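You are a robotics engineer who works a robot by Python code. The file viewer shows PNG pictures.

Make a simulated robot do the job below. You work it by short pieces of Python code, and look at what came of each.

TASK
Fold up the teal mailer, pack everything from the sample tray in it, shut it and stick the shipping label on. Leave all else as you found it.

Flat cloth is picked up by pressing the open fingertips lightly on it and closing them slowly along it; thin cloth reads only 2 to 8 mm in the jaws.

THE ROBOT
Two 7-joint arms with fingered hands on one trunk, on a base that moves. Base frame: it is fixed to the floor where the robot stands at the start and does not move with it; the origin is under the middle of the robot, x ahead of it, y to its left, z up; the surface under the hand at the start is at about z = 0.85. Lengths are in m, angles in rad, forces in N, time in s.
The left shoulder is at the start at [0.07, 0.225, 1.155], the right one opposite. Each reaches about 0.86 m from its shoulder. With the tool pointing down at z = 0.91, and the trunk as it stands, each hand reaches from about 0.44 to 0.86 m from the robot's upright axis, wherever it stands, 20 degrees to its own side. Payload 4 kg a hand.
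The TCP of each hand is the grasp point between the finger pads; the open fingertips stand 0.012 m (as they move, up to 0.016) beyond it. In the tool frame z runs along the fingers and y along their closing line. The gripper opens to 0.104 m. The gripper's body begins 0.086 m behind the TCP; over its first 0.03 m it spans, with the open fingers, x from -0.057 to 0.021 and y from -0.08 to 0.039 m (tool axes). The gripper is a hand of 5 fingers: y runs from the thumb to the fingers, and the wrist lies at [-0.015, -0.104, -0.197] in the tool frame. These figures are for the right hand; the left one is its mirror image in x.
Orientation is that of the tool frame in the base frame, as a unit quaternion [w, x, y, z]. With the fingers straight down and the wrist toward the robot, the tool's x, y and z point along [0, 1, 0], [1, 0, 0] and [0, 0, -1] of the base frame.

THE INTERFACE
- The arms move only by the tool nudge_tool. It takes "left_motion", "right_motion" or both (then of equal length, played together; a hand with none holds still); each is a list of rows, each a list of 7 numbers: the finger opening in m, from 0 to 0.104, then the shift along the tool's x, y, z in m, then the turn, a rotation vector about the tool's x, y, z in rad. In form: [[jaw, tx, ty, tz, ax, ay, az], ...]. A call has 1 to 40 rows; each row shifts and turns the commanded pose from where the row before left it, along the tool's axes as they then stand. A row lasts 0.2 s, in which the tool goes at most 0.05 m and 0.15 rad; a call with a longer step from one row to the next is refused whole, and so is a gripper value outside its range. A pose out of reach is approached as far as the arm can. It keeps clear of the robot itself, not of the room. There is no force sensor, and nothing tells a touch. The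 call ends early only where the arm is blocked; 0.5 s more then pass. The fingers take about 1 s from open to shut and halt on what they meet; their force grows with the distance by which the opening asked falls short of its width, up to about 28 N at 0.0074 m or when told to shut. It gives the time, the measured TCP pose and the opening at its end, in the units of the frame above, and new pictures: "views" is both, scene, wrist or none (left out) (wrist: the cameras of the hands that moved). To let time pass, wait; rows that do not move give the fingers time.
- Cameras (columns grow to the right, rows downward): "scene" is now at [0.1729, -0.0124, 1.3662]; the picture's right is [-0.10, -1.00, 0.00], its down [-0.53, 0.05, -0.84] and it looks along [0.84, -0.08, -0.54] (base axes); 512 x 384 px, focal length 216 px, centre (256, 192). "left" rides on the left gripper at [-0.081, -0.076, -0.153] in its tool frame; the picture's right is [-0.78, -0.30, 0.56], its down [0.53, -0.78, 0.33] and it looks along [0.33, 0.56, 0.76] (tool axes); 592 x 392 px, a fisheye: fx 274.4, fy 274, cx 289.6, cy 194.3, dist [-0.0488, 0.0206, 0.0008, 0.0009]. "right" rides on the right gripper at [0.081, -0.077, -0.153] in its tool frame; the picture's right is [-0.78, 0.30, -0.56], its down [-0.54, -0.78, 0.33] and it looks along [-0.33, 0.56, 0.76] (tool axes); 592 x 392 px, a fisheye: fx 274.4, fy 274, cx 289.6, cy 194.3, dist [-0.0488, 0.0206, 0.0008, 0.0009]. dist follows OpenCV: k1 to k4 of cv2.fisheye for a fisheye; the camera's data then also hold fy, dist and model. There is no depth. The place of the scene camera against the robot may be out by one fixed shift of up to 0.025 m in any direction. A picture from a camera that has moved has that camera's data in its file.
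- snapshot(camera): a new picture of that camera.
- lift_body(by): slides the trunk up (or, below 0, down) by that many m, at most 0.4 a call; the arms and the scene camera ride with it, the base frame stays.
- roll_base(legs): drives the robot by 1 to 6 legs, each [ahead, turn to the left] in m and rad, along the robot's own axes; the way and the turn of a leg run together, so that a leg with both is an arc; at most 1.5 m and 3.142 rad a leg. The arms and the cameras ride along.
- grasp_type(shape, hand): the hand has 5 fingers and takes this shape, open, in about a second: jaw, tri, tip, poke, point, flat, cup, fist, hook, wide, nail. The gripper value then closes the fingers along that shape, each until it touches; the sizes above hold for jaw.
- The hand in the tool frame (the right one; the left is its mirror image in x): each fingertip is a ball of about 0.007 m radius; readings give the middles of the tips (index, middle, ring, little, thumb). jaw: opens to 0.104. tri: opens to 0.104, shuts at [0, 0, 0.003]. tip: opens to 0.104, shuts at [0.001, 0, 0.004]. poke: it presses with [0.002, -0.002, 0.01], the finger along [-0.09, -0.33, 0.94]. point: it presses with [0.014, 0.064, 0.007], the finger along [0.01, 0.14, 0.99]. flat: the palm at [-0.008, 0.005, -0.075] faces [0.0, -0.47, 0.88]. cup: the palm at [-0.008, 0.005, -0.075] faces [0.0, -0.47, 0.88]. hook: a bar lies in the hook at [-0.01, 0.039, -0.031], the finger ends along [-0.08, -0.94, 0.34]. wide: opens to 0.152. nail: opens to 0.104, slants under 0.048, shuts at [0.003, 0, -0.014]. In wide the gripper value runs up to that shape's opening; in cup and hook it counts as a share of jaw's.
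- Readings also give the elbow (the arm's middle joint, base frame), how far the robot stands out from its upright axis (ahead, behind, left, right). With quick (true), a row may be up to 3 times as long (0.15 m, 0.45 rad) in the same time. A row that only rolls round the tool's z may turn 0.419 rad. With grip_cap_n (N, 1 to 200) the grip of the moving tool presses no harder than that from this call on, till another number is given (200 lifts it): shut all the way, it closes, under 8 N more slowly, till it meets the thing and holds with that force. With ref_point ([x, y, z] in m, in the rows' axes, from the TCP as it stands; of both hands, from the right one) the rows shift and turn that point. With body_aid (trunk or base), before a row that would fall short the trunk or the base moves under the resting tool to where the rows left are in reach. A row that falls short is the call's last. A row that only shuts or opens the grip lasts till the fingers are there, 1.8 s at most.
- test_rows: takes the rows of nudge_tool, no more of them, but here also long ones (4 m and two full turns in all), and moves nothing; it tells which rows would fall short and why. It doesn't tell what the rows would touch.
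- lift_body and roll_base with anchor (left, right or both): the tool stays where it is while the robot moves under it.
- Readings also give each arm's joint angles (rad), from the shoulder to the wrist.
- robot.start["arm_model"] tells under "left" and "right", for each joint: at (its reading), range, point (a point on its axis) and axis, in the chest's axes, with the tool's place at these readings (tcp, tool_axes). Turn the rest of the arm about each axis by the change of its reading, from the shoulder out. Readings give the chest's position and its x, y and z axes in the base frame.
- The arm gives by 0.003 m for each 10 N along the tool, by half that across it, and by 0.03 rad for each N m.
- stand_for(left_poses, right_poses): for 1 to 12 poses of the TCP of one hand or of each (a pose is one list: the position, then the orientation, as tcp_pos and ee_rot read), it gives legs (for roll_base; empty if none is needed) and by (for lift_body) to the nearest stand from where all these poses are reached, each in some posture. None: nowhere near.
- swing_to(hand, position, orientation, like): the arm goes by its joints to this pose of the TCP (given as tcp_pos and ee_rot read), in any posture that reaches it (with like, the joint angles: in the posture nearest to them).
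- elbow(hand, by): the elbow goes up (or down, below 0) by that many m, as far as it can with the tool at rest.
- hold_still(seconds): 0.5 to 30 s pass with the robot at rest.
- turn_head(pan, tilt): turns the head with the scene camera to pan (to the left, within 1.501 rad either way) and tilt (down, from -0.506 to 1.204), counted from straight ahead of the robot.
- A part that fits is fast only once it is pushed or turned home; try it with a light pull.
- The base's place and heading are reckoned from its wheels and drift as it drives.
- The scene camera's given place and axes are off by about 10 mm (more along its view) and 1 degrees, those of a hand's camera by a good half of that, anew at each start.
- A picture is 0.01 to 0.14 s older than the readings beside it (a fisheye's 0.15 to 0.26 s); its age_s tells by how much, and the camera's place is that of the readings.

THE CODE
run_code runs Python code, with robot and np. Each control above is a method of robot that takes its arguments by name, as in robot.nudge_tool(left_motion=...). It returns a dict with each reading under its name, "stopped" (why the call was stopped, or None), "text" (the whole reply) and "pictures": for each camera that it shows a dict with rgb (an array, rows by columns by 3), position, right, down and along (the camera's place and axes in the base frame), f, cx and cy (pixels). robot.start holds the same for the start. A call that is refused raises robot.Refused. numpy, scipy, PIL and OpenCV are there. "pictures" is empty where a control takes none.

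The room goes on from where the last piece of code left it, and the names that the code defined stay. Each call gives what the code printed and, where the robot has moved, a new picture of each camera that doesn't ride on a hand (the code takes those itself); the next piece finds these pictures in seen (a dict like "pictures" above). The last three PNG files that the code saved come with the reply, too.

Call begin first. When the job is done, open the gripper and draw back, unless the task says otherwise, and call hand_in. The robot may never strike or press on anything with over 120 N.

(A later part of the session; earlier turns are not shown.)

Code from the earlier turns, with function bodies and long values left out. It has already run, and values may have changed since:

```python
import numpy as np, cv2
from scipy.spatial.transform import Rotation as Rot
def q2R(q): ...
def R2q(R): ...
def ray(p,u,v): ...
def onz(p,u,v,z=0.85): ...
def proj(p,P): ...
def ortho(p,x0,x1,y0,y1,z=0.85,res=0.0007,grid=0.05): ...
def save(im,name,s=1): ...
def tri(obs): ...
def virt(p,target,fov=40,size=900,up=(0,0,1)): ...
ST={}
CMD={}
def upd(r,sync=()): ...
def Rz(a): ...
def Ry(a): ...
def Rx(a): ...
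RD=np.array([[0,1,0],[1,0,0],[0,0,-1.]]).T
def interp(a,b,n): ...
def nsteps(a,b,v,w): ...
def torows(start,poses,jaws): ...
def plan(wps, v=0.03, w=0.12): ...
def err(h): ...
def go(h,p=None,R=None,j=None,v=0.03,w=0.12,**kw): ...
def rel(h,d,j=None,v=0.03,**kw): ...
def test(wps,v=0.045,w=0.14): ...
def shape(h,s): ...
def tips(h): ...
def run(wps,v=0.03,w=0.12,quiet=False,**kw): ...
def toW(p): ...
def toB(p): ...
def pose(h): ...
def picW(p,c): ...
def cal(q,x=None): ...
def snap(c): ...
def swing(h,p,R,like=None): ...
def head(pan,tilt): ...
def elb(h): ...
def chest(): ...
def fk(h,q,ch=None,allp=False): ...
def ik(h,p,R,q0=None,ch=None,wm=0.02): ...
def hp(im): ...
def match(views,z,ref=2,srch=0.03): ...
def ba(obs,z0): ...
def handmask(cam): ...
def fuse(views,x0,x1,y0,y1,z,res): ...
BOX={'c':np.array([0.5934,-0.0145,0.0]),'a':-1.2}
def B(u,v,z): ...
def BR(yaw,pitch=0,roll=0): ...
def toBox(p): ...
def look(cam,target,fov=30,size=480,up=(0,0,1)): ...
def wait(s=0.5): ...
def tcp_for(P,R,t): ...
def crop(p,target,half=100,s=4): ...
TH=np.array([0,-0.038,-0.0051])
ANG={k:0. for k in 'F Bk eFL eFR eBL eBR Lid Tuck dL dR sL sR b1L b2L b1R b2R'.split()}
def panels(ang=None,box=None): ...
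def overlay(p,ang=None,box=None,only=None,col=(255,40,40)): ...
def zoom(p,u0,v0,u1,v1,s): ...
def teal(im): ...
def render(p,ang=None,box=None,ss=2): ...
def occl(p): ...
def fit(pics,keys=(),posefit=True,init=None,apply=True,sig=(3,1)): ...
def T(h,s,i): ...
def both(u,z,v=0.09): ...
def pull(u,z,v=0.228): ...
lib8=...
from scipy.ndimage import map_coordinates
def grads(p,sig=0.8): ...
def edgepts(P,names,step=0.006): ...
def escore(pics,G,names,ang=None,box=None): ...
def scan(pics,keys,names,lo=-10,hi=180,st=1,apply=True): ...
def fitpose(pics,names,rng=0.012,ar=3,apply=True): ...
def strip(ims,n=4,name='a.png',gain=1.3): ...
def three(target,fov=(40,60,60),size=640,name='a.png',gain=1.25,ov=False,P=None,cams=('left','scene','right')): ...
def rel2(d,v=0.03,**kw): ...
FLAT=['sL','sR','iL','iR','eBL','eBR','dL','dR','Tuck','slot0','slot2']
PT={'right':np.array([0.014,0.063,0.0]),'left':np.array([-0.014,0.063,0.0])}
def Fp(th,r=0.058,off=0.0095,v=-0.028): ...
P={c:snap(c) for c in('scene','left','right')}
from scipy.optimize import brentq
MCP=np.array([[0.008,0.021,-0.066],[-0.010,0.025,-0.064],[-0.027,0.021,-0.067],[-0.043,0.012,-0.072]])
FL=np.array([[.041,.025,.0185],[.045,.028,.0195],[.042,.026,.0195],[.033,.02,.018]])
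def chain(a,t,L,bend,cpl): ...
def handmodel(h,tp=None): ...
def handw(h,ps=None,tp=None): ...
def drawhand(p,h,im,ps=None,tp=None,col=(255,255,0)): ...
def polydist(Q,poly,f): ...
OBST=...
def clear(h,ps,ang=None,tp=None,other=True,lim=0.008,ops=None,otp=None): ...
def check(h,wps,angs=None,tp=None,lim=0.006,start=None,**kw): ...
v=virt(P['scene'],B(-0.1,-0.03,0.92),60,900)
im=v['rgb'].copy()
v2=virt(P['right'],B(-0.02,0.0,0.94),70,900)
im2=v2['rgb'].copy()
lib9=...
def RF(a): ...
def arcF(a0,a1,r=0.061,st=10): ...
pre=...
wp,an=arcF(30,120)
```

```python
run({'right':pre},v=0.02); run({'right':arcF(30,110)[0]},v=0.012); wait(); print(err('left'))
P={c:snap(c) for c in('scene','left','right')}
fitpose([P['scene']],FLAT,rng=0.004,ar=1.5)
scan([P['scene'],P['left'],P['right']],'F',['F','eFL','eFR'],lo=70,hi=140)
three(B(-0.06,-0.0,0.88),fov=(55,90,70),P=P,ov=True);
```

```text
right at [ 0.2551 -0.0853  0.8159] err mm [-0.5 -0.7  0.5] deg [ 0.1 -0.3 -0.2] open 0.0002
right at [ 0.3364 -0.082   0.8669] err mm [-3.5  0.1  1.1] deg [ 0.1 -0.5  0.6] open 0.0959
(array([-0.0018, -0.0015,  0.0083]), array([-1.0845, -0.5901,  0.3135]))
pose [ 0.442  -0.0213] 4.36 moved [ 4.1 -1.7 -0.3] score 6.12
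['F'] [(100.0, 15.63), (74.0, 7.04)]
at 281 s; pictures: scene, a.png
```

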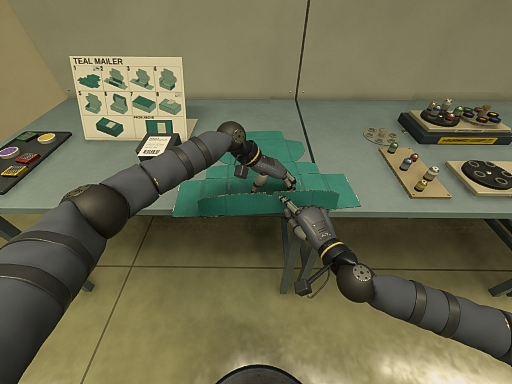

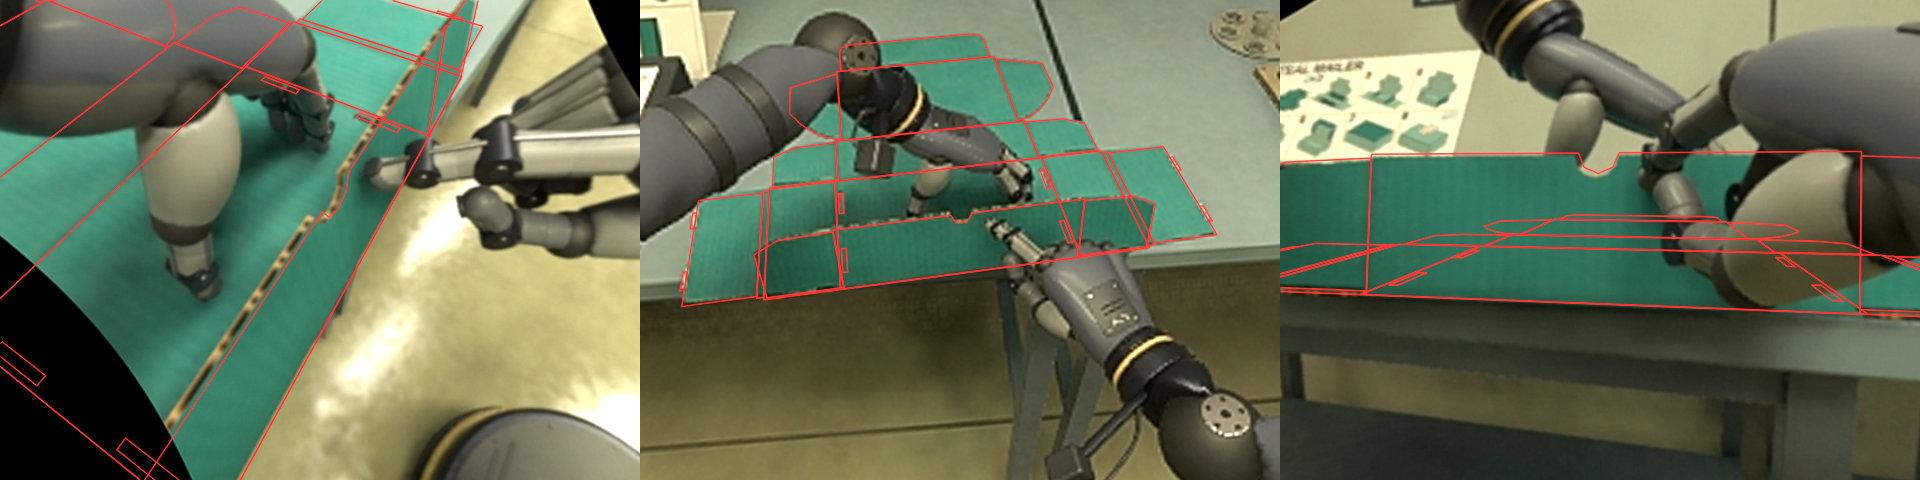

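```python
print(clear('left',pose('left'),{'F':121},lim=0.012))
run({'right':arcF(108,127)[0]},v=0.012); wait()
P={c:snap(c) for c in('scene','left','right')}
fitpose([P['scene']],FLAT,rng=0.004,ar=1.5)
scan([P['scene'],P['left'],P['right']],'F',['F','eFL','eFR'],lo=90,hi=140)
run({'right':arcF(120,75)[0]},v=0.012); wait(1)
P={c:snap(c) for c in('scene','left','right')}
fitpose([P['scene']],FLAT,rng=0.004,ar=1.5)
scan([P['scene'],P['left'],P['right']],'F',['F','eFL','eFR'],lo=70,hi=140)
three(B(-0.06,-0.0,0.88),fov=(55,90,70),P=P,ov=True);
```

```text
[('base', 'idx3', 1), ('base', 'mid3', 0), ('base', 'ring3', 5), ('base', 'th3', -1), ('F', 'idx1', 11), ('F', 'palm', 11), ('F', 'th1', 6), ('table', 'idx3', 3), ('table', 'mid3', 2), ('table', 'ring3', 7), ('table', 'th3', 1)]
right at [ 0.3586 -0.0803  0.8622] err mm [-2.2  1.7  2.6] deg [ 0.  -0.7  0.2] open 0.0
pose [ 0.4413 -0.0214] 4.5 moved [-0.7 -0.1  0.1] score 6.01
['F'] [(124.0, 15.54)]
right at [ 0.3091 -0.0842  0.8595] err mm [-0.9  0.7  1.2] deg [-0.  -0.  -0.3] open 0.0001
pose [ 0.4412 -0.0212] 4.45 moved [-0.2  0.1 -0.1] score 6.43
['F'] [(84.0, 17.73), (121.0, 2.75), (131.0, 2.39)]
at 290 s; pictures: scene, a.png
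```

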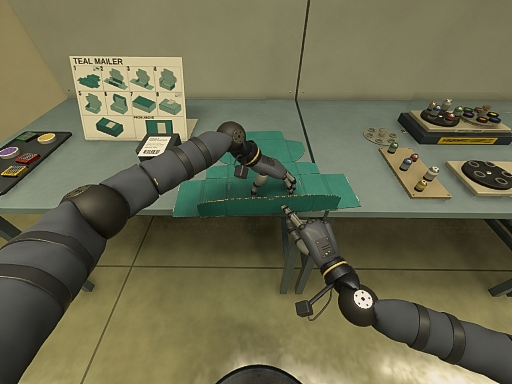

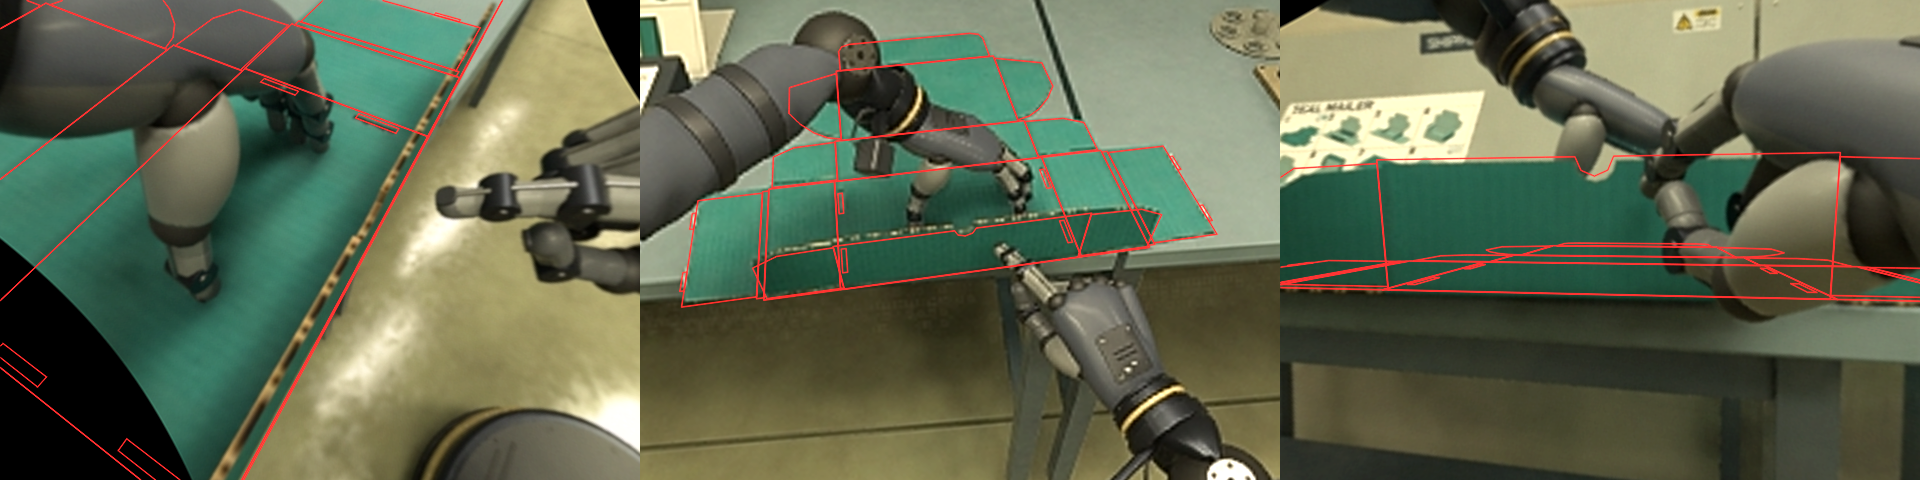

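```python
lib8=lib8.replace("P,_=panels(ang,box); A,D=edgepts(P,names); s=0","P,fr=panels(ang,box); A,D=edgepts(P,names); s=0\n    if THICK[0]:\n        A2,D2=edgepts({k:P[k]-0.0022*fr[k][3] for k in names},names); A=np.r_[A,A2]; D=np.r_[D,D2]").replace("def grads","THICK=[True]\ndef grads"); open('lib8.py','w').write(lib8); exec(lib8)
scan([P['scene'],P['left'],P['right']],'F',['F','eFL','eFR'],lo=70,hi=110)
def Bk(th,r,v,off=0.0105):
    a=np.radians(th); return B(0.079+r*np.cos(a)+off*np.sin(a),v,0.852+r*np.sin(a)-off*np.cos(a))
def stands(L,Rr_,xs=(-0.12,-0.08,-0.04,0,0.04),zs=(-0.1,0,0.1),y=0.0):
    for dz in zs:
        for x in xs:
            ch=(np.array([x,y,1.157+dz]),np.eye(3)); o=[]
            for h,ps in(('left',L),('right',Rr_)):
                for p,R in ps:
                    q,ep,er,m=ik(h,p,R,ch=ch); o.append('%s%.2f'%(h[0],m) if ep<1e-3 and er<0.01 else h[0]+' XX ')
            print('x %.2f dz %.1f'%(x,dz),' '.join(o))
Lp=[(B(-0.08,0.035,0.907),BR(0,0)),(B(-0.08,0.035,1.01),BR(0,-5)),(B(0.02,-0.02,0.86),BR(-80,0))]
R1=BR(65,33)
Rp=[(tcp_for(Bk(3,0.15,-0.16),R1,TH),R1),(tcp_for(Bk(80,0.15,-0.16),R1,TH),R1)]
stands(Lp,Rp)
```

```text
['F'] [(86.0, 16.63)]
x -0.12 dz -0.1 l0.49 l0.53 l0.71 r XX  r0.90
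x -0.08 dz -0.1 l0.37 l0.52 l0.78 r XX  r0.90
x -0.04 dz -0.1 l0.26 l0.42 l0.80 r0.57 r0.79
x 0.00 dz -0.1 l0.16 l0.33 l0.65 r0.94 r0.81
x 0.04 dz -0.1 l0.08 l0.25 l0.50 r1.12 r0.73
x -0.12 dz 0.0 l0.49 l0.54 l0.69 r XX  r0.92
x -0.08 dz 0.0 l0.37 l0.42 l0.76 r XX  r1.07
x -0.04 dz 0.0 l0.26 l0.31 l0.82 r XX  r1.03
x 0.00 dz 0.0 l0.16 l0.21 l0.70 r0.76 r0.89
x 0.04 dz 0.0 l0.08 l0.12 l0.55 r1.05 r0.72
x -0.12 dz 0.1 l0.45 l0.54 l0.62 r XX  r0.80
x -0.08 dz 0.1 l0.39 l0.41 l0.70 r XX  r1.09
x -0.04 dz 0.1 l0.32 l0.30 l0.77 r XX  r1.16
x 0.00 dz 0.1 l0.25 l0.19 l0.82 r XX  r0.97
x 0.04 dz 0.1 l0.18 l0.11 l0.70 r0.74 r0.80
at 290 s; pictures: none, as the robot has not moved
```

```python
wp=[(CMD['right'][0]+[-0.03,-0.02,0.10],None),([0.36,-0.30,1.02],BR(30,30))]
check('right',wp); run({'right':wp})
run({'left':[(CMD['left'][0]+[0.01,0,0.12],None),([0.34,0.12,1.02],BR(-10,0))]})
r=upd(robot.roll_base(legs=[[0.165,0]]),('left','right')); print(r['stopped'],chest()[0])
S=head(0,1.0)
shape('right','nail'); go('right',j=0.06,quiet=True)
P={c:snap(c) for c in('scene','left','right')}
fitpose([P['scene']],FLAT,rng=0.008,ar=1.5)
fitpose([P['left'],P['right']],FLAT,rng=0.004,ar=1.5,apply=False)
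three(B(0.06,-0.0,0.86),fov=(90,0,0),P=P,ov=True);
```

```text
right at [ 0.3581 -0.2996  1.0219] err mm [-1.9  0.4  1.9] deg [ 0.1 -0.3  0.2] open 0.0001
left at [0.3374 0.1188 1.0216] err mm [-2.6 -1.2  1.6] deg [ 0.2  0.  -0. ] open 0.0952
None [-0.0143  0.0026  1.1571]
pose [ 0.4451 -0.0188] 4.23 moved [ 3.9  2.4 -0.2] score 8.46
pose [ 0.4457 -0.0195] 4.11 moved [ 0.6 -0.7 -0.1] score 13.37
at 307 s; pictures: scene, a.png
```

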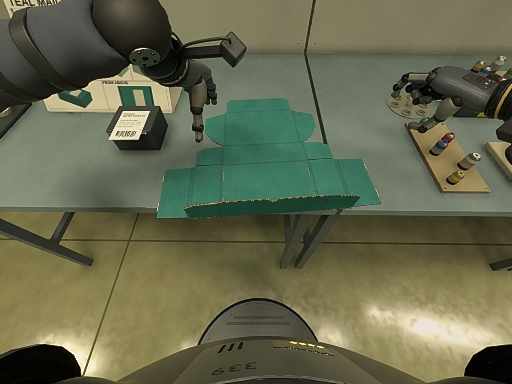

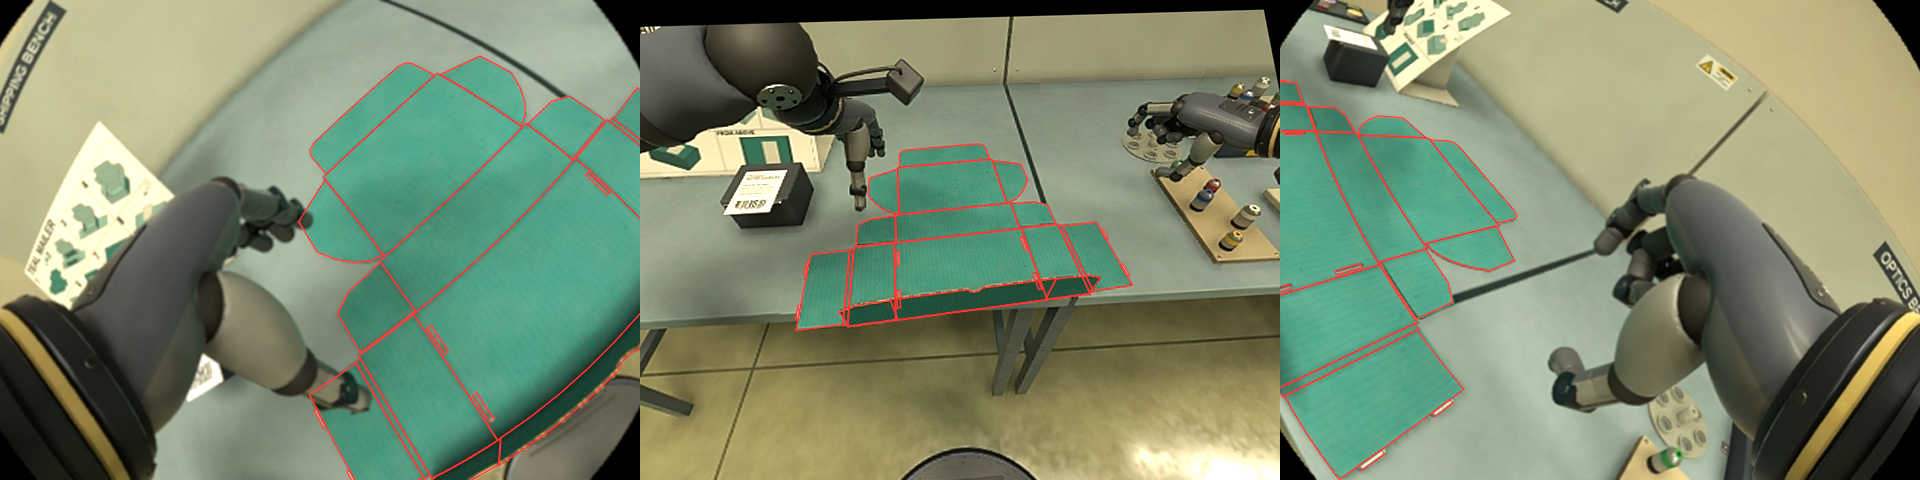

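```python
Rl=BR(0,4)
wp=[(B(-0.088,-0.03,0.975),Rl,0.05),(B(-0.084,-0.03,0.905),Rl)]
print(test({'left':wp+[(B(-0.07,-0.03,1.005),BR(0,-8))]}))
run({'left':wp},v=0.02)
go('left',j=0.0,grip_cap_n=18); wait(); print(ST['left_opening'],[toBox(t) for t in tips('left')])
go('left',B(-0.068,-0.03,1.005),BR(0,-8),v=0.01); wait()
P=three(B(0.12,-0.08,0.88),fov=(80,0,70));
```

```text
every row is in reach
left fingertips at the last pose, as now bent (base frame): [[0.457, -0.287, 0.995], [0.459, -0.271, 0.993], [0.462, -0.255, 0.997], [0.463, -0.239, 1.016], [0.342, -0.272, 1.012]]
left at [ 0.3632 -0.054   0.9063] err mm [-0.3  0.9  1.3] deg [0.1 0.4 0.3] open 0.0492
left at [ 0.3627 -0.0546  0.9046] err mm [-0.8  0.4 -0.4] deg [0.1 0.4 0.3] open 0.0002
0.0002 [array([-0.0815, -0.037 ,  0.8999]), array([-0.0817, -0.019 ,  0.901 ]), array([-0.0823, -0.002 ,  0.9037]), array([-0.0838,  0.0126,  0.9166]), array([-0.0931, -0.0305,  0.901 ])]
left at [ 0.3792 -0.053   1.0055] err mm [-0.3  0.7  0.5] deg [-0.1  0.   0. ] open 0.0002
at 318 s; pictures: scene, a.png
```

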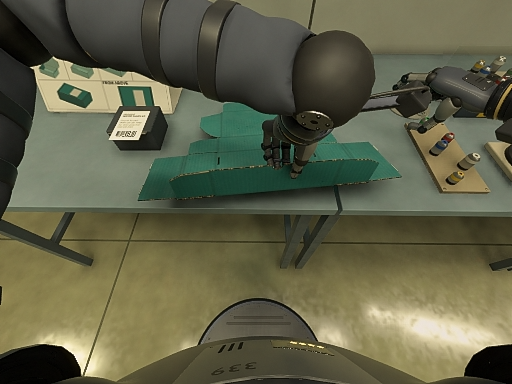

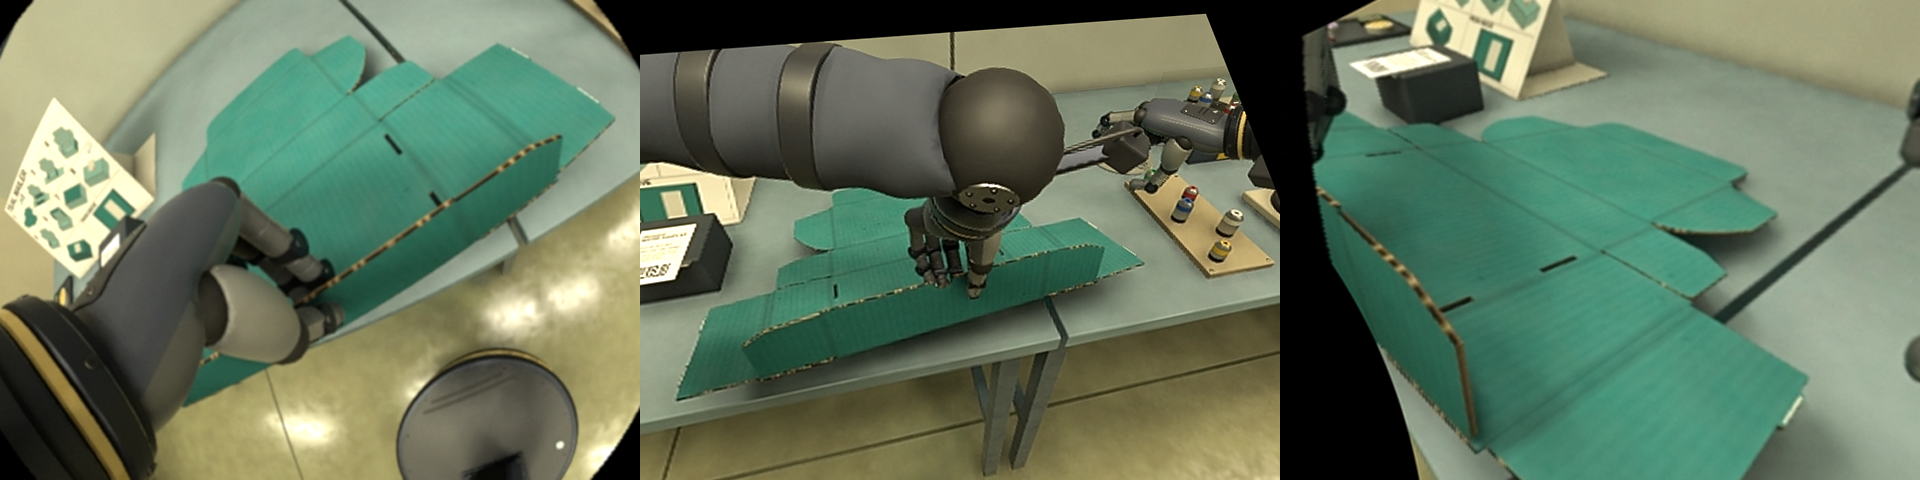

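```python
lib10=r'''
def occluders():
    Q=[];r=[]
    for h in('left','right'):
        q,rr,_=handw(h); Q.append(q); r.append(rr)
        _,_,pts=fk(h,ST[h+'_joint angles'],allp=True)
        for a,b,x in((pts[1],pts[3],.06),(pts[3],pts[5],.047)): Q.append(np.linspace(a,b,14)); r.append(np.full(14,x))
    return np.concatenate(Q),np.concatenate(r)
_snap0=lambda c: picW(robot.snapshot(camera=c)['pictures'][c],c)
def snap(c):
    p=_snap0(c); Q,r=occluders()
    k=np.linalg.norm(Q-p['position'],axis=1)>r+0.012; p['occ']=(Q[k],r[k]); return p
def snaps(): return {c:snap(c) for c in('scene','left','right')}
def visible(p,A,P,fr):
    o=p['position']; D=A-o; L=np.linalg.norm(D,axis=1); E=D/L[:,None]; ok=np.ones(len(A),bool)
    if 'occ' in p:
        Q,r=p['occ']; t=E@(Q-o).T; d2=((Q-o)**2).sum(1)-t*t; ok&=~((d2<(r*1.1)**2)&(t>0)&(t<L[:,None])).any(1)
    for k,poly in P.items():
        if k.startswith(('slot','tab')): continue
        f=fr[k]; den=E@f[3]; t=((f[0]-o)@f[3])/np.where(np.abs(den)<1e-6,1e-6,den); m=(t>0)&(t<L-0.008)&(np.abs((A-f[0])@f[3])>0.003)
        if m.any(): ok[np.where(m)[0][polydist(o+E[m]*t[m,None],poly,f)<1e-5]]=False
    uv=proj(p,A); H,W=p['rgb'].shape[:2]; ok&=(uv[:,0]>3)&(uv[:,0]<W-4)&(uv[:,1]>3)&(uv[:,1]<H-4)&(E@p['along']>0.1)
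    if p.get('model')=='fisheye': ok&=np.hypot(uv[:,0]-p['cx'],uv[:,1]-p['cy'])<290
    return ok
ALLP='F eFL eFR Bk eBL eBR Lid Tuck dL dR sL sR iL iR slot0 slot1 slot2 slot3'.split()
def freeedges(P,fr,names,step=0.007):
    A=[];D=[]
    for k in names:
        poly=P[k]-0.001*fr[k][3]; n0=len(poly)
        idx=range(n0) if k.startswith(('slot','base')) else range(1,n0)
        for i in idx:
            a,b=poly[i],poly[(i+1)%n0]; L=np.linalg.norm(b-a); n=max(1,int(round(L/step+1e-3)))
            A.append(a+np.outer((np.arange(n)+.5)/n,b-a)); D.append(np.tile((b-a)/L,(n,1)))
    return np.concatenate(A),np.concatenate(D)
def track(pics,keys=(),dof='xya',names=None,init=None,box=None,apply=True,srch=(10,6,4,2.5,2),prior=15.,quiet=False):
    pics=list(pics.values()) if isinstance(pics,dict) else pics; names=names or ALLP; keys=list(keys)
    a0=dict(ANG); a0.update(init or {}); b0=dict(box or BOX); R0=b0.get('R',Rz(b0['a']))
    G=[grads(p,0.9) for p in pics]; n=len(dof)
    def un(x):
        d=dict(zip(dof,x[:n])); g=lambda k:d.get(k,0.)
        bx={'c':b0['c']+np.array([g('x'),g('y'),g('z')])*1e-3,'a':b0['a']+g('a')*.3}
        if 'R' in b0 or 'p' in dof or 'r' in dof: bx['R']=Rz(g('a')*.3)@R0@Ry(g('p')*.3)@Rx(g('r')*.3)
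        a=dict(a0)
        for k,v in zip(keys,x[n:]):
            for kk in k.split('+'): a[kk]=a0[kk]+v
        return a,bx
    def pts(x): return freeedges(*panels(*un(x)),names)
    x=np.zeros(n+len(keys))
    for sr in srch:
        P,fr=panels(*un(x)); A,D=pts(x); O=[]
        for p,(gx,gy) in zip(pics,G):
            I=np.where(visible(p,A,P,fr))[0]
            if len(I)==0: O.append(None); continue
            uv=proj(p,A[I]); t=proj(p,A[I]+D[I]*1e-3)-uv; t/=np.linalg.norm(t,axis=1)[:,None]+1e-9; nn=np.c_[-t[:,1],t[:,0]]
            k=1.5 if p.get('model')=='fisheye' else 0.7
            ss=np.arange(-sr*k,sr*k+.01,.33); U=uv[:,None]+nn[:,None]*ss[None,:,None]; sc=0
            for c in(0,1):
                a=map_coordinates(gx[...,c],[U[...,1],U[...,0]],order=1); b=map_coordinates(gy[...,c],[U[...,1],U[...,0]],order=1)
                sc=sc+np.abs(a*nn[:,:1]+b*nn[:,1:])-np.abs(a*t[:,:1]+b*t[:,1:])
            sc=sc*np.exp(-.5*(ss/(sr*k))**2); j=sc.argmax(1); w=np.clip(sc.max(1)/0.06,0,1)*(sc.max(1)>0.02)
            O.append((I,uv+nn*ss[j][:,None],nn,w/k))
        def f(x):
            A,_=pts(x); return np.concatenate([((proj(p,A[o[0]])-o[1])*o[2]).sum(1)*o[3] for p,o in zip(pics,O) if o is not None]+[x/prior])
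        for it in range(3):
            r=f(x); J=np.array([(f(x+d)-r)/.05 for d in np.eye(len(x))*.05]).T; w=1/(1+(r/max(.7,sr/4))**2); w[-len(x):]=1
            x=x-np.linalg.solve(J.T@(J*w[:,None]),J.T@(r*w))
    a,bx=un(x); rr=np.abs(r[:-len(x)]); 
    if not quiet: print('track c',np.round(bx['c'],4),'a %.1f'%bx['a'],'d',dict(zip(dof,np.round(x[:n],1).tolist())),{k:round(float(a[k.split('+')[0]]),1) for k in keys},'n',int((rr>0).sum()),'med %.2f'%np.median(rr[rr>0]))
    if apply: BOX.clear(); BOX.update(bx); ANG.update(a)
    return a,bx
def overlay(p,ang=None,box=None,col=(255,40,40)):
    im=p['rgb'].copy(); P,fr=panels(ang,box)
    for k,poly in P.items():
        pts=np.concatenate([np.linspace(poly[i],poly[(i+1)%len(poly)],max(2,int(np.linalg.norm(poly[i]-poly[(i+1)%len(poly)])/.004)),endpoint=False) for i in range(len(poly))])
        ok=visible(p,pts,P,fr)
        for u in proj(p,pts[ok]): cv2.circle(im,(int(round(u[0])),int(round(u[1]))),1,col,-1)
    return im
_virt0=virt if 'occ' not in virt.__code__.co_consts else _virt0
def virt(p,target,fov=40,size=900,up=(0,0,1)):
    q=_virt0(p,target,fov,size,up)
    if 'occ' in p: q['occ']=p['occ']
    return q
'''
open('lib10.py','w').write(lib10); exec(lib10)
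FLATBOX=dict(BOX)
P=snaps()
Rg=Rz(4.2)@Ry(20)@Rx(-7)
# place base so that the pinch point matches
b={'c':np.zeros(3),'a':4.2,'R':Rg}; pp,fr=panels({'F':80,'Bk':8,'Lid':6,'Tuck':3},b); f=fr['F']; q=f[0]+f[1]*-0.03+f[2]*0.05
b['c']=tips('left')[[0,4]].mean(0)-q
a,b=track(P,['F','Bk','Lid','Tuck','sL','sR'],'xyzapr',init={'F':80,'Bk':8,'Lid':6,'Tuck':3},box=b,apply=False,srch=(16,12,10,8,6,4,2.5,2),prior=30)
print({k:np.round(v,3) for k,v in panels(a,b)[0].items() if k in('dR','eBR','Tuck')})
strip([overlay(virt(P['left'],B(0.1,-0.1,0.9),90,900),a,b),overlay(virt(P['right'],B(0.12,-0.08,0.9),70,900),a,b)],2)
```

```text
track c [ 0.4446 -0.0178  0.0803] a 5.4 d {'x': 6.0, 'y': 11.4, 'z': 10.0, 'a': 4.1, 'p': -17.8, 'r': 22.0} {'F': 78.7, 'Bk': 2.2, 'Lid': 1.1, 'Tuck': -0.3, 'sL': -25.6, 'sR': 0.2} n 954 med 0.31
{'eBR': array([[ 0.535, -0.128,  0.912],
       [ 0.602, -0.121,  0.897],
       [ 0.606, -0.171,  0.898],
       [ 0.596, -0.196,  0.901],
       [ 0.543, -0.202,  0.912]]), 'Tuck': array([[ 0.753, -0.092,  0.866],
       [ 0.73 ,  0.12 ,  0.866],
       [ 0.779,  0.125,  0.855],
       [ 0.791,  0.122,  0.853],
       [ 0.797,  0.111,  0.852],
       [ 0.816, -0.068,  0.853],
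       [ 0.813, -0.081,  0.854],
       [ 0.802, -0.087,  0.856]]), 'dR': array([[ 0.606, -0.113,  0.896],
       [ 0.613, -0.128,  0.895],
       [ 0.627, -0.144,  0.893],
       [ 0.65 , -0.159,  0.889],
       [ 0.676, -0.17 ,  0.884],
       [ 0.732, -0.164,  0.872],
       [ 0.748, -0.098,  0.868]])}
at 318 s; pictures: a.png
```

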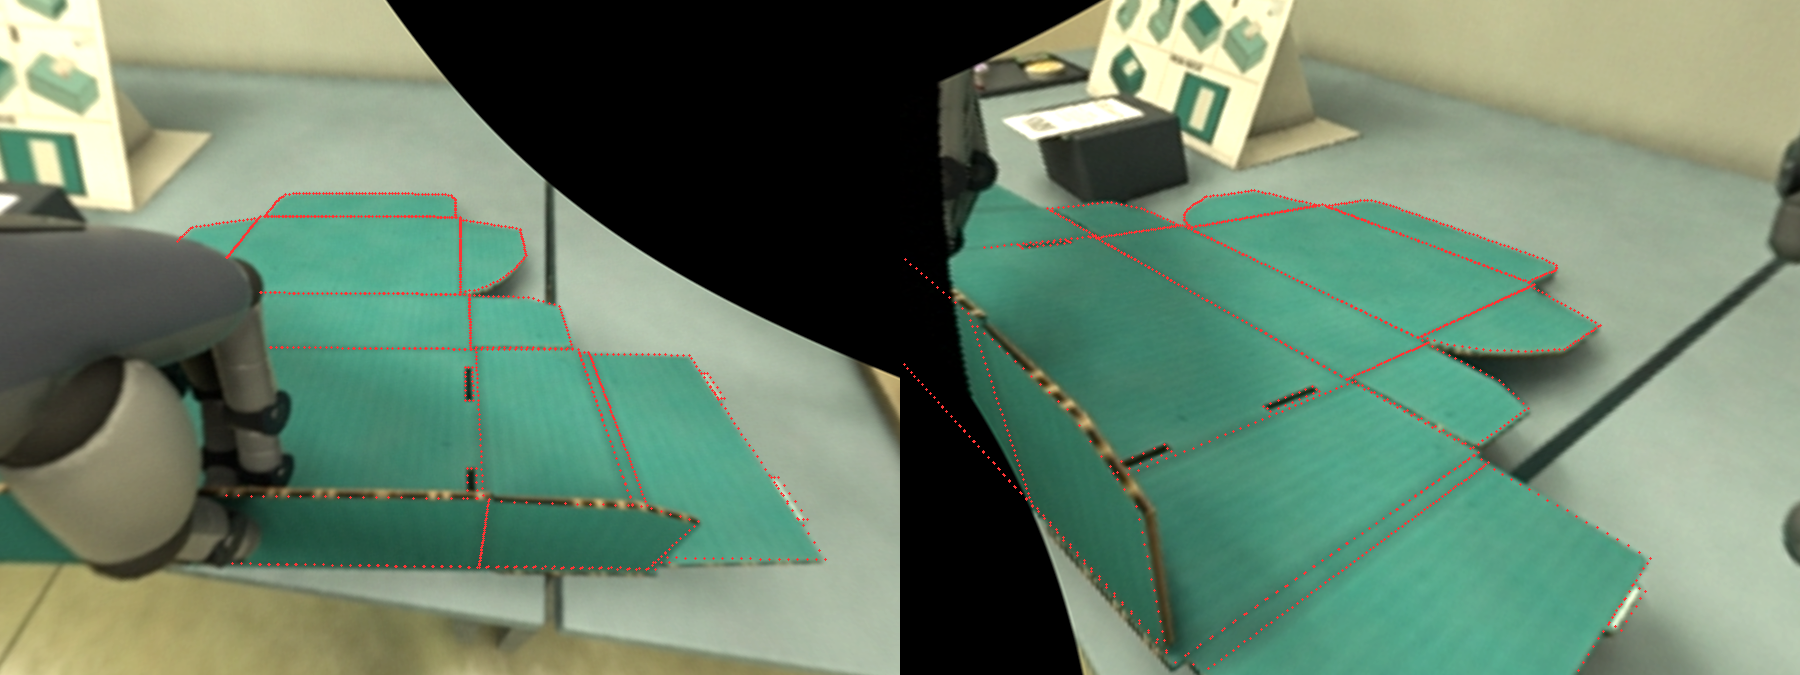

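```python
a['sL']=0; a['sR']=0; LIFT=(a,b)
def withbox(a,b):
    class C:
        def __enter__(s): s.o=(dict(ANG),dict(BOX)); ANG.update(a); BOX.clear(); BOX.update(b)
        def __exit__(s,*e): ANG.update(s.o[0]); BOX.clear(); BOX.update(s.o[1])
    return C()
R1=Rz(72)@Ry(-36)@RD
wp=[(tcp_for([0.60,-0.30,0.97],R1,TH),R1),(tcp_for([0.655,-0.225,0.89],R1,TH),R1),(tcp_for([0.665,-0.195,0.863],R1,TH),R1),(tcp_for([0.678,-0.150,0.863],R1,TH),R1)]
with withbox(a,b): check('right',wp)
print(test({'right':wp}))
```

```text
wp 3 {'dR:th2': 2, 'dR:th3': 6}
every row is in reach
right fingertips at the last pose, as now bent (base frame): [[0.71, -0.364, 0.908], [0.692, -0.419, 0.918], [0.703, -0.433, 0.923], [0.711, -0.442, 0.928], [0.682, -0.418, 0.865]]
at 318 s; pictures: scene
```

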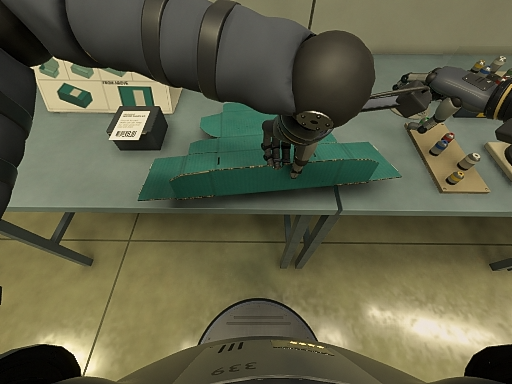

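```python
run({'right':wp[:2]},v=0.03); run({'right':wp[2:]},v=0.01); wait()
i1=look('right',[0.68,-0.15,0.88],60,640)['rgb']
go('left',B(-0.078,-0.03,0.909),BR(0,2),v=0.01); wait()
i2=look('right',[0.68,-0.15,0.88],60,640)['rgb']
go('left',j=0.05); rel('left',[0,0,0.07],v=0.02); wait()
P=snaps()
b=dict(FLATBOX); b['R']=Rz(4.5)@Ry(-3); b['c']=b['c']+[0.004,0,0.004]
a,b=track(P,['F','Bk','dR'],'xyzapr',box=b,apply=False,srch=(12,10,8,6,4,2.5,2),prior=30)
strip([i1,i2,overlay(virt(P['left'],B(0.1,-0.1,0.9),90,640),a,b)],3)
```

```text
right at [ 0.6647 -0.1933  0.9105] err mm [-0.7 -0.4  2.3] deg [ 0.1 -0.1  0.2] open 0.0606
right at [ 0.6887 -0.1178  0.8829] err mm [0.3 0.1 1.7] deg [ 0.  -0.2  0.1] open 0.0606
left at [ 0.368  -0.0541  0.9086] err mm [-1.5  0.3 -0.4] deg [ 0.2  0.2 -0. ] open 0.0002
left at [ 0.3683 -0.0538  0.9088] err mm [-1.2  0.7 -0.2] deg [ 0.   0.4 -0. ] open 0.0485
left at [ 0.3699 -0.0553  0.9782] err mm [ 0.4 -0.8 -0.8] deg [ 0.   0.4 -0. ] open 0.049
track c [ 0.4456 -0.0169  0.0038] a 7.2 d {'x': -3.5, 'y': 1.9, 'z': -0.2, 'a': 10.0, 'p': 3.9, 'r': -4.3} {'F': 84.7, 'Bk': 2.3, 'dR': 3.8} n 741 med 0.37
at 331 s; pictures: scene, a.png
```

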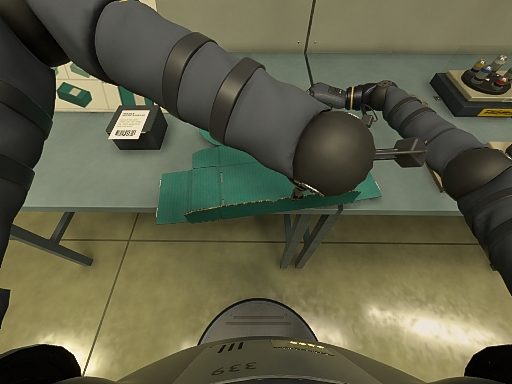

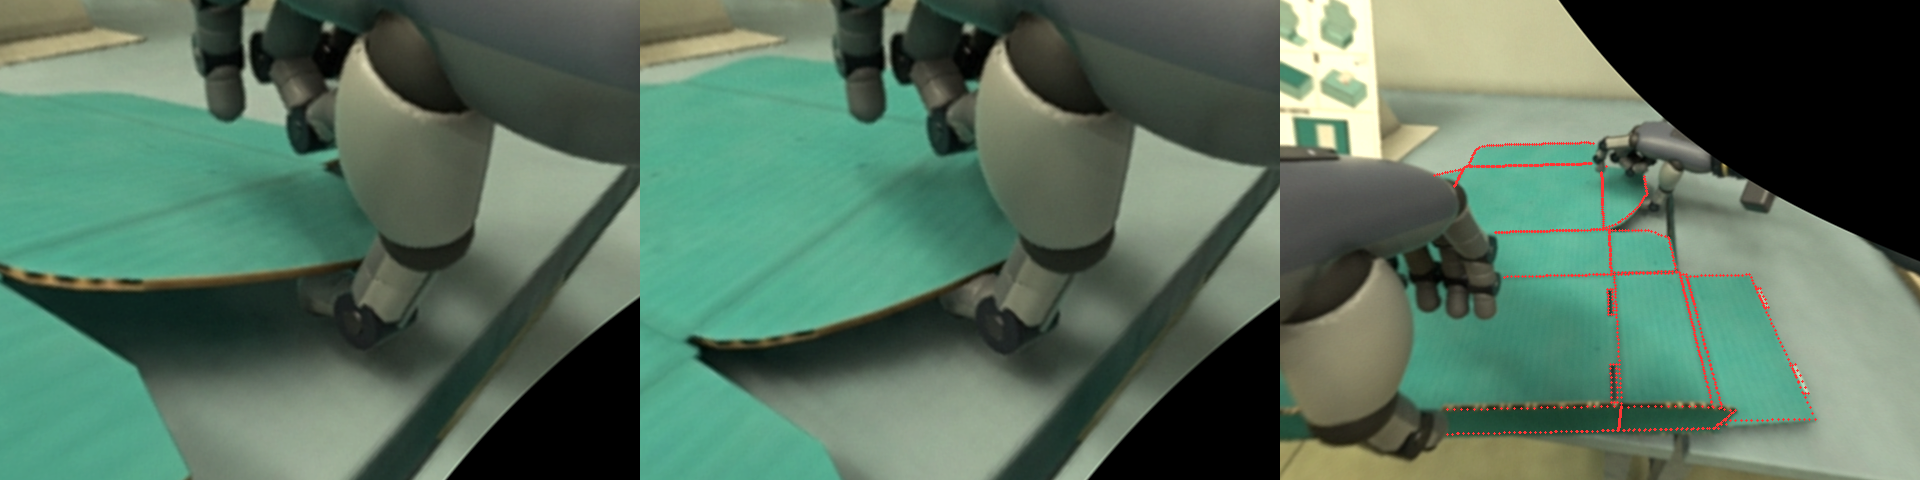

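```python
BOX.clear(); BOX.update({'c':np.array([0.4456,-0.0169,0]),'a':7.2}); ANG.update(F=85,Bk=5,dR=4)
RLh=BR(-85,0)
wp=[(B(-0.02,0.0,1.0),BR(-40,0),0.09),(B(0.02,-0.015,0.96),RLh,0.104),(B(0.02,-0.015,0.875),RLh)]
check('left',wp,tp=np.array([T('left','jaw',i) for i in range(5)]))
run({'left':wp},quiet=True); go('left',B(0.02,-0.015,0.855),v=0.005); wait()
P=snaps(); track(P,['F','Bk','Lid','dR'])
pp,fr=panels(); f=fr['dR']; t=tips('right')[4]-f[0]; print('thumb in flap',t@f[1],t@f[2],t@f[3]); print(toBox(tips('right')[4]))
def about(ps,o,axis,deg):
    Q=Rot.from_rotvec(np.array(axis)*np.radians(deg)).as_matrix(); return o+Q@(ps[0]-o),Q@ps[1]
def Vb(): return Rz(BOX['a'])@np.array([0,1.,0])
def Ub(): return Rz(BOX['a'])@np.array([1.,0,0])
for th in (30,60,80,110,130):
    ps=about(CMD['right'],B(0.079,0,0.852),-Vb(),th-5); q,ep,er,m=ik('right',*ps)
    print(th,np.round(q,2),round(ep,4),round(m,2),clear('right',ps,{'Bk':th}),clear('left',pose('left'),{'Bk':th,'Lid':10},other=False,lim=0.0))
```

```text
left at [ 0.4679 -0.0294  0.863 ] err mm [ 0.6 -0.1  8. ] deg [-1.1 -0.3  0. ] open 0.0972
track c [ 0.4442 -0.016   0.    ] a 7.3 d {'x': -1.4, 'y': 0.9, 'a': 0.4} {'F': 86.3, 'Bk': 6.7, 'Lid': 0.0, 'dR': 11.0} n 788 med 0.41
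thumb in flap 0.061660265401620465 0.05073888824528909 -0.012149261933824557
[ 0.213  -0.1641  0.8655]
30 [ 0.73  0.38 -0.27  1.17  1.82 -1.14 -1.64] 0.0001 0.78 [('dR', 'th2', 6), ('dR', 'th3', -2)] []
60 [ 0.45  0.3   0.01  1.52  1.88 -1.18 -2.04] 0.0 0.7 [('dR', 'th2', 6), ('dR', 'th3', -2)] []
80 [ 0.3   0.21  0.14  1.64  1.99 -1.3  -2.4 ] 0.0 0.6 [('dR', 'th2', 6), ('dR', 'th3', -2), ('iR', 'cam', 3), ('table', 'cam', 5), ('legs', 'cam', 5)] []
110 [ 0.16  0.09  0.28  1.64  2.14 -1.63 -2.97] 0.0 0.03 [('dR', 'th2', 6), ('dR', 'th3', -2), ('iR', 'cam', -12), ('table', 'wrist', 3), ('table', 'cam', -24), ('legs', 'cam', -24)] [('Bk', 'ring1', -7), ('Bk', 'ring2', -4), ('Bk', 'palm', -2), ('Bk', 'lit1', -1), ('Bk', 'lit2', -5), ('Bk', 'lit3', -8), ('Lid', 'palm', -16), ('Lid', 'ring1', -10), ('Lid', 'th1', -1), ('Lid', 'wrist', -25), ('Lid', 'cam', -12)]
130 [ 0.18 -0.15  0.56  1.68  2.02 -1.98 -2.97] 0.0239 0.03 [('F', 'idx1', -10), ('F', 'idx2', -7), ('eFR', 'idx1', -10), ('eFR', 'idx2', -3), ('eFR', 'palm', -16), ('eFR', 'mid1', -9), ('eFR', 'ring1', 4), ('eFR', 'th1', 7), ('dR', 'th2', 6), ('dR', 'th3', -2), ('iR', 'wrist', -26), ('iR', 'cam', -11), ('table', 'wrist', -42), ('table', 'cam', -12), ('legs', 'wrist', -11), ('legs', 'cam', -24)] [('Bk', 'mid1', -9), ('Bk', 'mid2', -8), ('Bk', 'ring2', -9), ('Bk', 'ring3', -8), ('Lid', 'idx1', -10), ('Lid', 'palm', -9), ('Lid', 'mid1', -6), ('Lid', 'mid2', -4), ('Lid', 'th1', -17), ('Lid', 'th2', -4), ('Lid', 'cam', -6), ('Tuck', 'cam', -5)]
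at 337 s; pictures: scene
```

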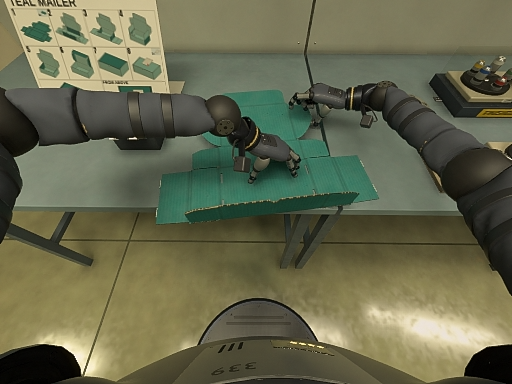

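```python
R1=CMD['right'][1].copy()
def bkarc(ph,r=0.137):
    a=np.radians(ph); v=np.interp(ph,[5,30],[-0.162,-0.150])
    R=Rot.from_rotvec(-Vb()*np.radians(0.62*(ph-5))).as_matrix()@R1
    return tcp_for(B(0.079+r*np.cos(a),v,0.852+r*np.sin(a)),R,TH),R
def est(ph): 
    k=min(1,ph/35); return {'Bk':ph-7*k,'Lid':12*k,'dR':11+11*k}
for ph in (15,30,50,70,85):
    ps=bkarc(ph); q,ep,er,m=ik('right',*ps); print(ph,round(m,2),clear('right',ps,est(ph)),clear('left',pose('left'),est(ph),other=False,lim=0.0))
run({'right':[bkarc(p) for p in (10,15,20,25,30,35,40)]},v=0.01); wait()
P=snaps(); track(P,['F','Bk','Lid','dR'],init=est(40))
three(B(0.15,-0.1,0.92),fov=(70,80,70),P=P,ov=True);
```

```text
15 0.72 [('dR', 'th2', 1), ('dR', 'th3', -2)] []
30 0.78 [('dR', 'ring2', 8), ('dR', 'th2', -3), ('dR', 'th3', -2)] []
50 0.91 [('dR', 'mid2', 8), ('dR', 'ring2', 2), ('dR', 'ring3', 3), ('dR', 'lit2', 3), ('dR', 'lit3', 4), ('dR', 'th1', 7), ('dR', 'th2', -4), ('dR', 'th3', -2)] []
70 0.86 [('dR', 'mid2', 4), ('dR', 'mid3', 5), ('dR', 'ring1', 2), ('dR', 'ring2', -4), ('dR', 'ring3', -3), ('dR', 'lit1', 0), ('dR', 'lit2', -4), ('dR', 'lit3', -3), ('dR', 'th1', 6), ('dR', 'th2', -5), ('dR', 'th3', -3)] []
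85 0.71 [('dR', 'mid2', 1), ('dR', 'mid3', 2), ('dR', 'ring1', -3), ('dR', 'ring2', -8), ('dR', 'ring3', -7), ('dR', 'lit1', -6), ('dR', 'lit2', -9), ('dR', 'lit3', -8), ('dR', 'th1', 6), ('dR', 'th2', -6), ('dR', 'th3', -4)] []
right at [ 0.6479 -0.1102  0.9643] err mm [-0.6 -0.   2. ] deg [-0.1 -0.2  0.2] open 0.0601
track c [ 0.4444 -0.0153  0.    ] a 7.5 d {'x': 0.2, 'y': 0.7, 'a': 0.6} {'F': 87.6, 'Bk': 23.9, 'Lid': 22.5, 'dR': 42.1} n 725 med 0.47
at 344 s; pictures: scene, a.png
```

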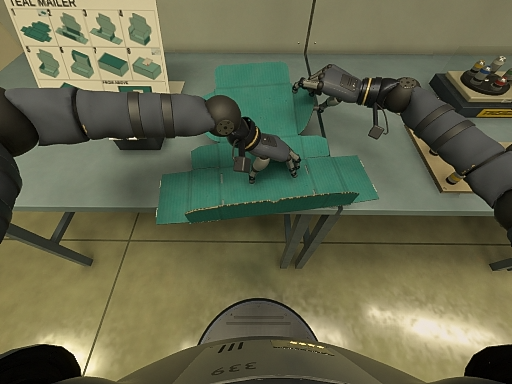

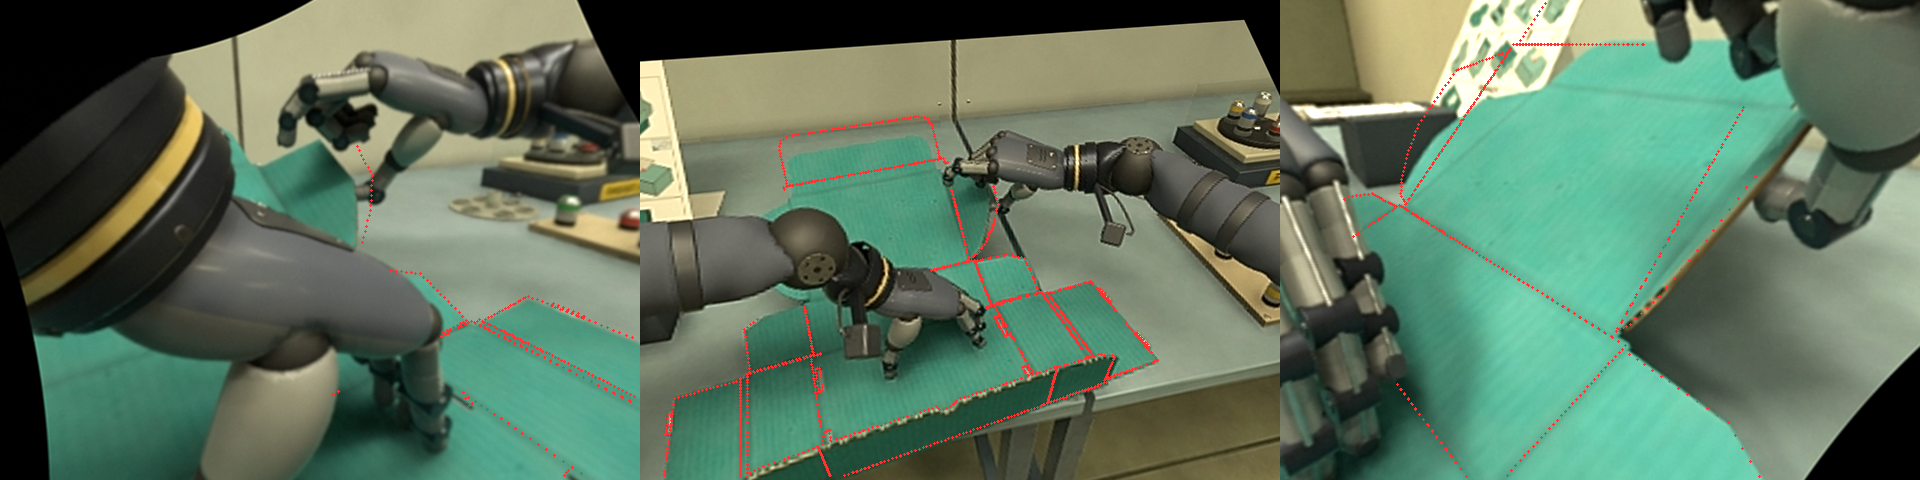

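```python
track(P,['Bk','Lid','dR','Tuck'],init={'Bk':24,'Lid':8,'dR':55})
pp,fr=panels(); f=fr['dR']; t=tips('right')[4]-f[0]; print('thumb in flap',t@f[1],t@f[2],t@f[3]); print(toBox(tips('right')[4]))
def onpanel(name,e,d,n,ang=None):
    f=panels(ang)[1][name]; return f[0]+f[1]*e+f[2]*d+f[3]*n
def Rlid(th,yaw,pitch): return Rot.from_rotvec(-Vb()*np.radians(th)).as_matrix()@BR(yaw,pitch)
for yaw,pitch,k in ((70,45,0.7),(70,55,0.7),(80,55,0.7),(80,65,0.7)):
  for dR in (50,65,80):
    A={'Bk':30,'Lid':10,'dR':dR}; R=Rlid(40*k,yaw,pitch); ps=(tcp_for(onpanel('Lid',-0.102,0.09,-0.011,A),R,TH),R)
    print(yaw,pitch,dR,round(ik('right',*ps)[3],2),clear('right',ps,A,lim=0.002))
three(B(0.15,-0.1,0.92),fov=(70,80,70),P=P,ov=True);
```

```text
track c [ 0.4444 -0.0154  0.    ] a 7.5 d {'x': -0.0, 'y': -0.2, 'a': -0.0} {'Bk': 24.2, 'Lid': 7.0, 'dR': 49.2, 'Tuck': -1.5} n 789 med 0.39
thumb in flap 0.06319688350921462 0.05093515668807376 -0.00885608497468026
[ 0.1826 -0.152   0.9427]
70 45 50 0.62 [('Lid', 'th3', -2), ('dR', 'palm', -1), ('dR', 'th1', -18), ('dR', 'th2', 0), ('dR', 'th3', -1)]
70 45 65 0.62 [('Lid', 'th3', -2), ('dR', 'palm', -6), ('dR', 'ring2', 2), ('dR', 'ring3', 0), ('dR', 'lit2', -2), ('dR', 'lit3', -8), ('dR', 'th1', -6), ('dR', 'th3', -1)]
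70 45 80 0.62 [('Lid', 'th3', -2), ('dR', 'palm', -11), ('dR', 'mid3', 1), ('dR', 'ring2', -4), ('dR', 'ring3', -8), ('dR', 'lit2', -9), ('dR', 'lit3', -8), ('dR', 'th3', -1)]
70 55 50 0.57 [('Lid', 'th3', 0), ('dR', 'palm', -6), ('dR', 'ring2', 2), ('dR', 'lit2', -1), ('dR', 'lit3', -5), ('dR', 'th1', -10), ('dR', 'th3', 0)]
70 55 65 0.57 [('Lid', 'th3', 0), ('dR', 'palm', -10), ('dR', 'ring2', -4), ('dR', 'ring3', -8), ('dR', 'lit1', 0), ('dR', 'lit2', -10), ('dR', 'lit3', -9), ('dR', 'th3', 1)]
70 55 80 0.57 [('Lid', 'th3', 0), ('dR', 'palm', -8), ('dR', 'mid1', 1), ('dR', 'mid3', -8), ('dR', 'ring1', -9), ('dR', 'ring2', -8), ('dR', 'ring3', -7), ('dR', 'lit1', -5), ('dR', 'lit2', -9), ('dR', 'lit3', 0), ('dR', 'th3', 1)]
80 55 50 0.4 [('Lid', 'th3', 0), ('dR', 'palm', -7), ('dR', 'lit3', -2), ('dR', 'th1', -6), ('dR', 'th3', 1)]
80 55 65 0.4 [('Lid', 'th3', 0), ('dR', 'palm', -10), ('dR', 'ring2', -1), ('dR', 'ring3', -7), ('dR', 'lit2', -5), ('dR', 'lit3', -8), ('dR', 'th3', 1)]
80 55 80 0.4 [('Lid', 'th3', 0), ('dR', 'idx1', 2), ('dR', 'palm', -9), ('dR', 'mid1', 1), ('dR', 'mid3', -7), ('dR', 'ring1', -4), ('dR', 'ring2', -7), ('dR', 'ring3', -8), ('dR', 'lit1', -1), ('dR', 'lit2', -8), ('dR', 'lit3', -5), ('dR', 'th3', 1)]
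80 65 50 0.1 [('Lid', 'th3', 0), ('dR', 'palm', -9), ('dR', 'ring2', -2), ('dR', 'ring3', -6), ('dR', 'lit2', -5), ('dR', 'lit3', -7)]
80 65 65 0.1 [('Lid', 'th3', 0), ('dR', 'palm', -12), ('dR', 'mid3', -6), ('dR', 'ring1', -5), ('dR', 'ring2', -8), ('dR', 'ring3', -8), ('dR', 'lit1', -2), ('dR', 'lit2', -8), ('dR', 'lit3', -5)]
80 65 80 0.1 [('Lid', 'th3', 0), ('dR', 'idx1', -2), ('dR', 'palm', -5), ('dR', 'mid1', -9), ('dR', 'mid2', -2), ('dR', 'mid3', -8), ('dR', 'ring1', -10), ('dR', 'ring2', -9), ('dR', 'ring3', -4), ('dR', 'lit1', -7), ('dR', 'lit2', -7)]
at 344 s; pictures: a.png
```

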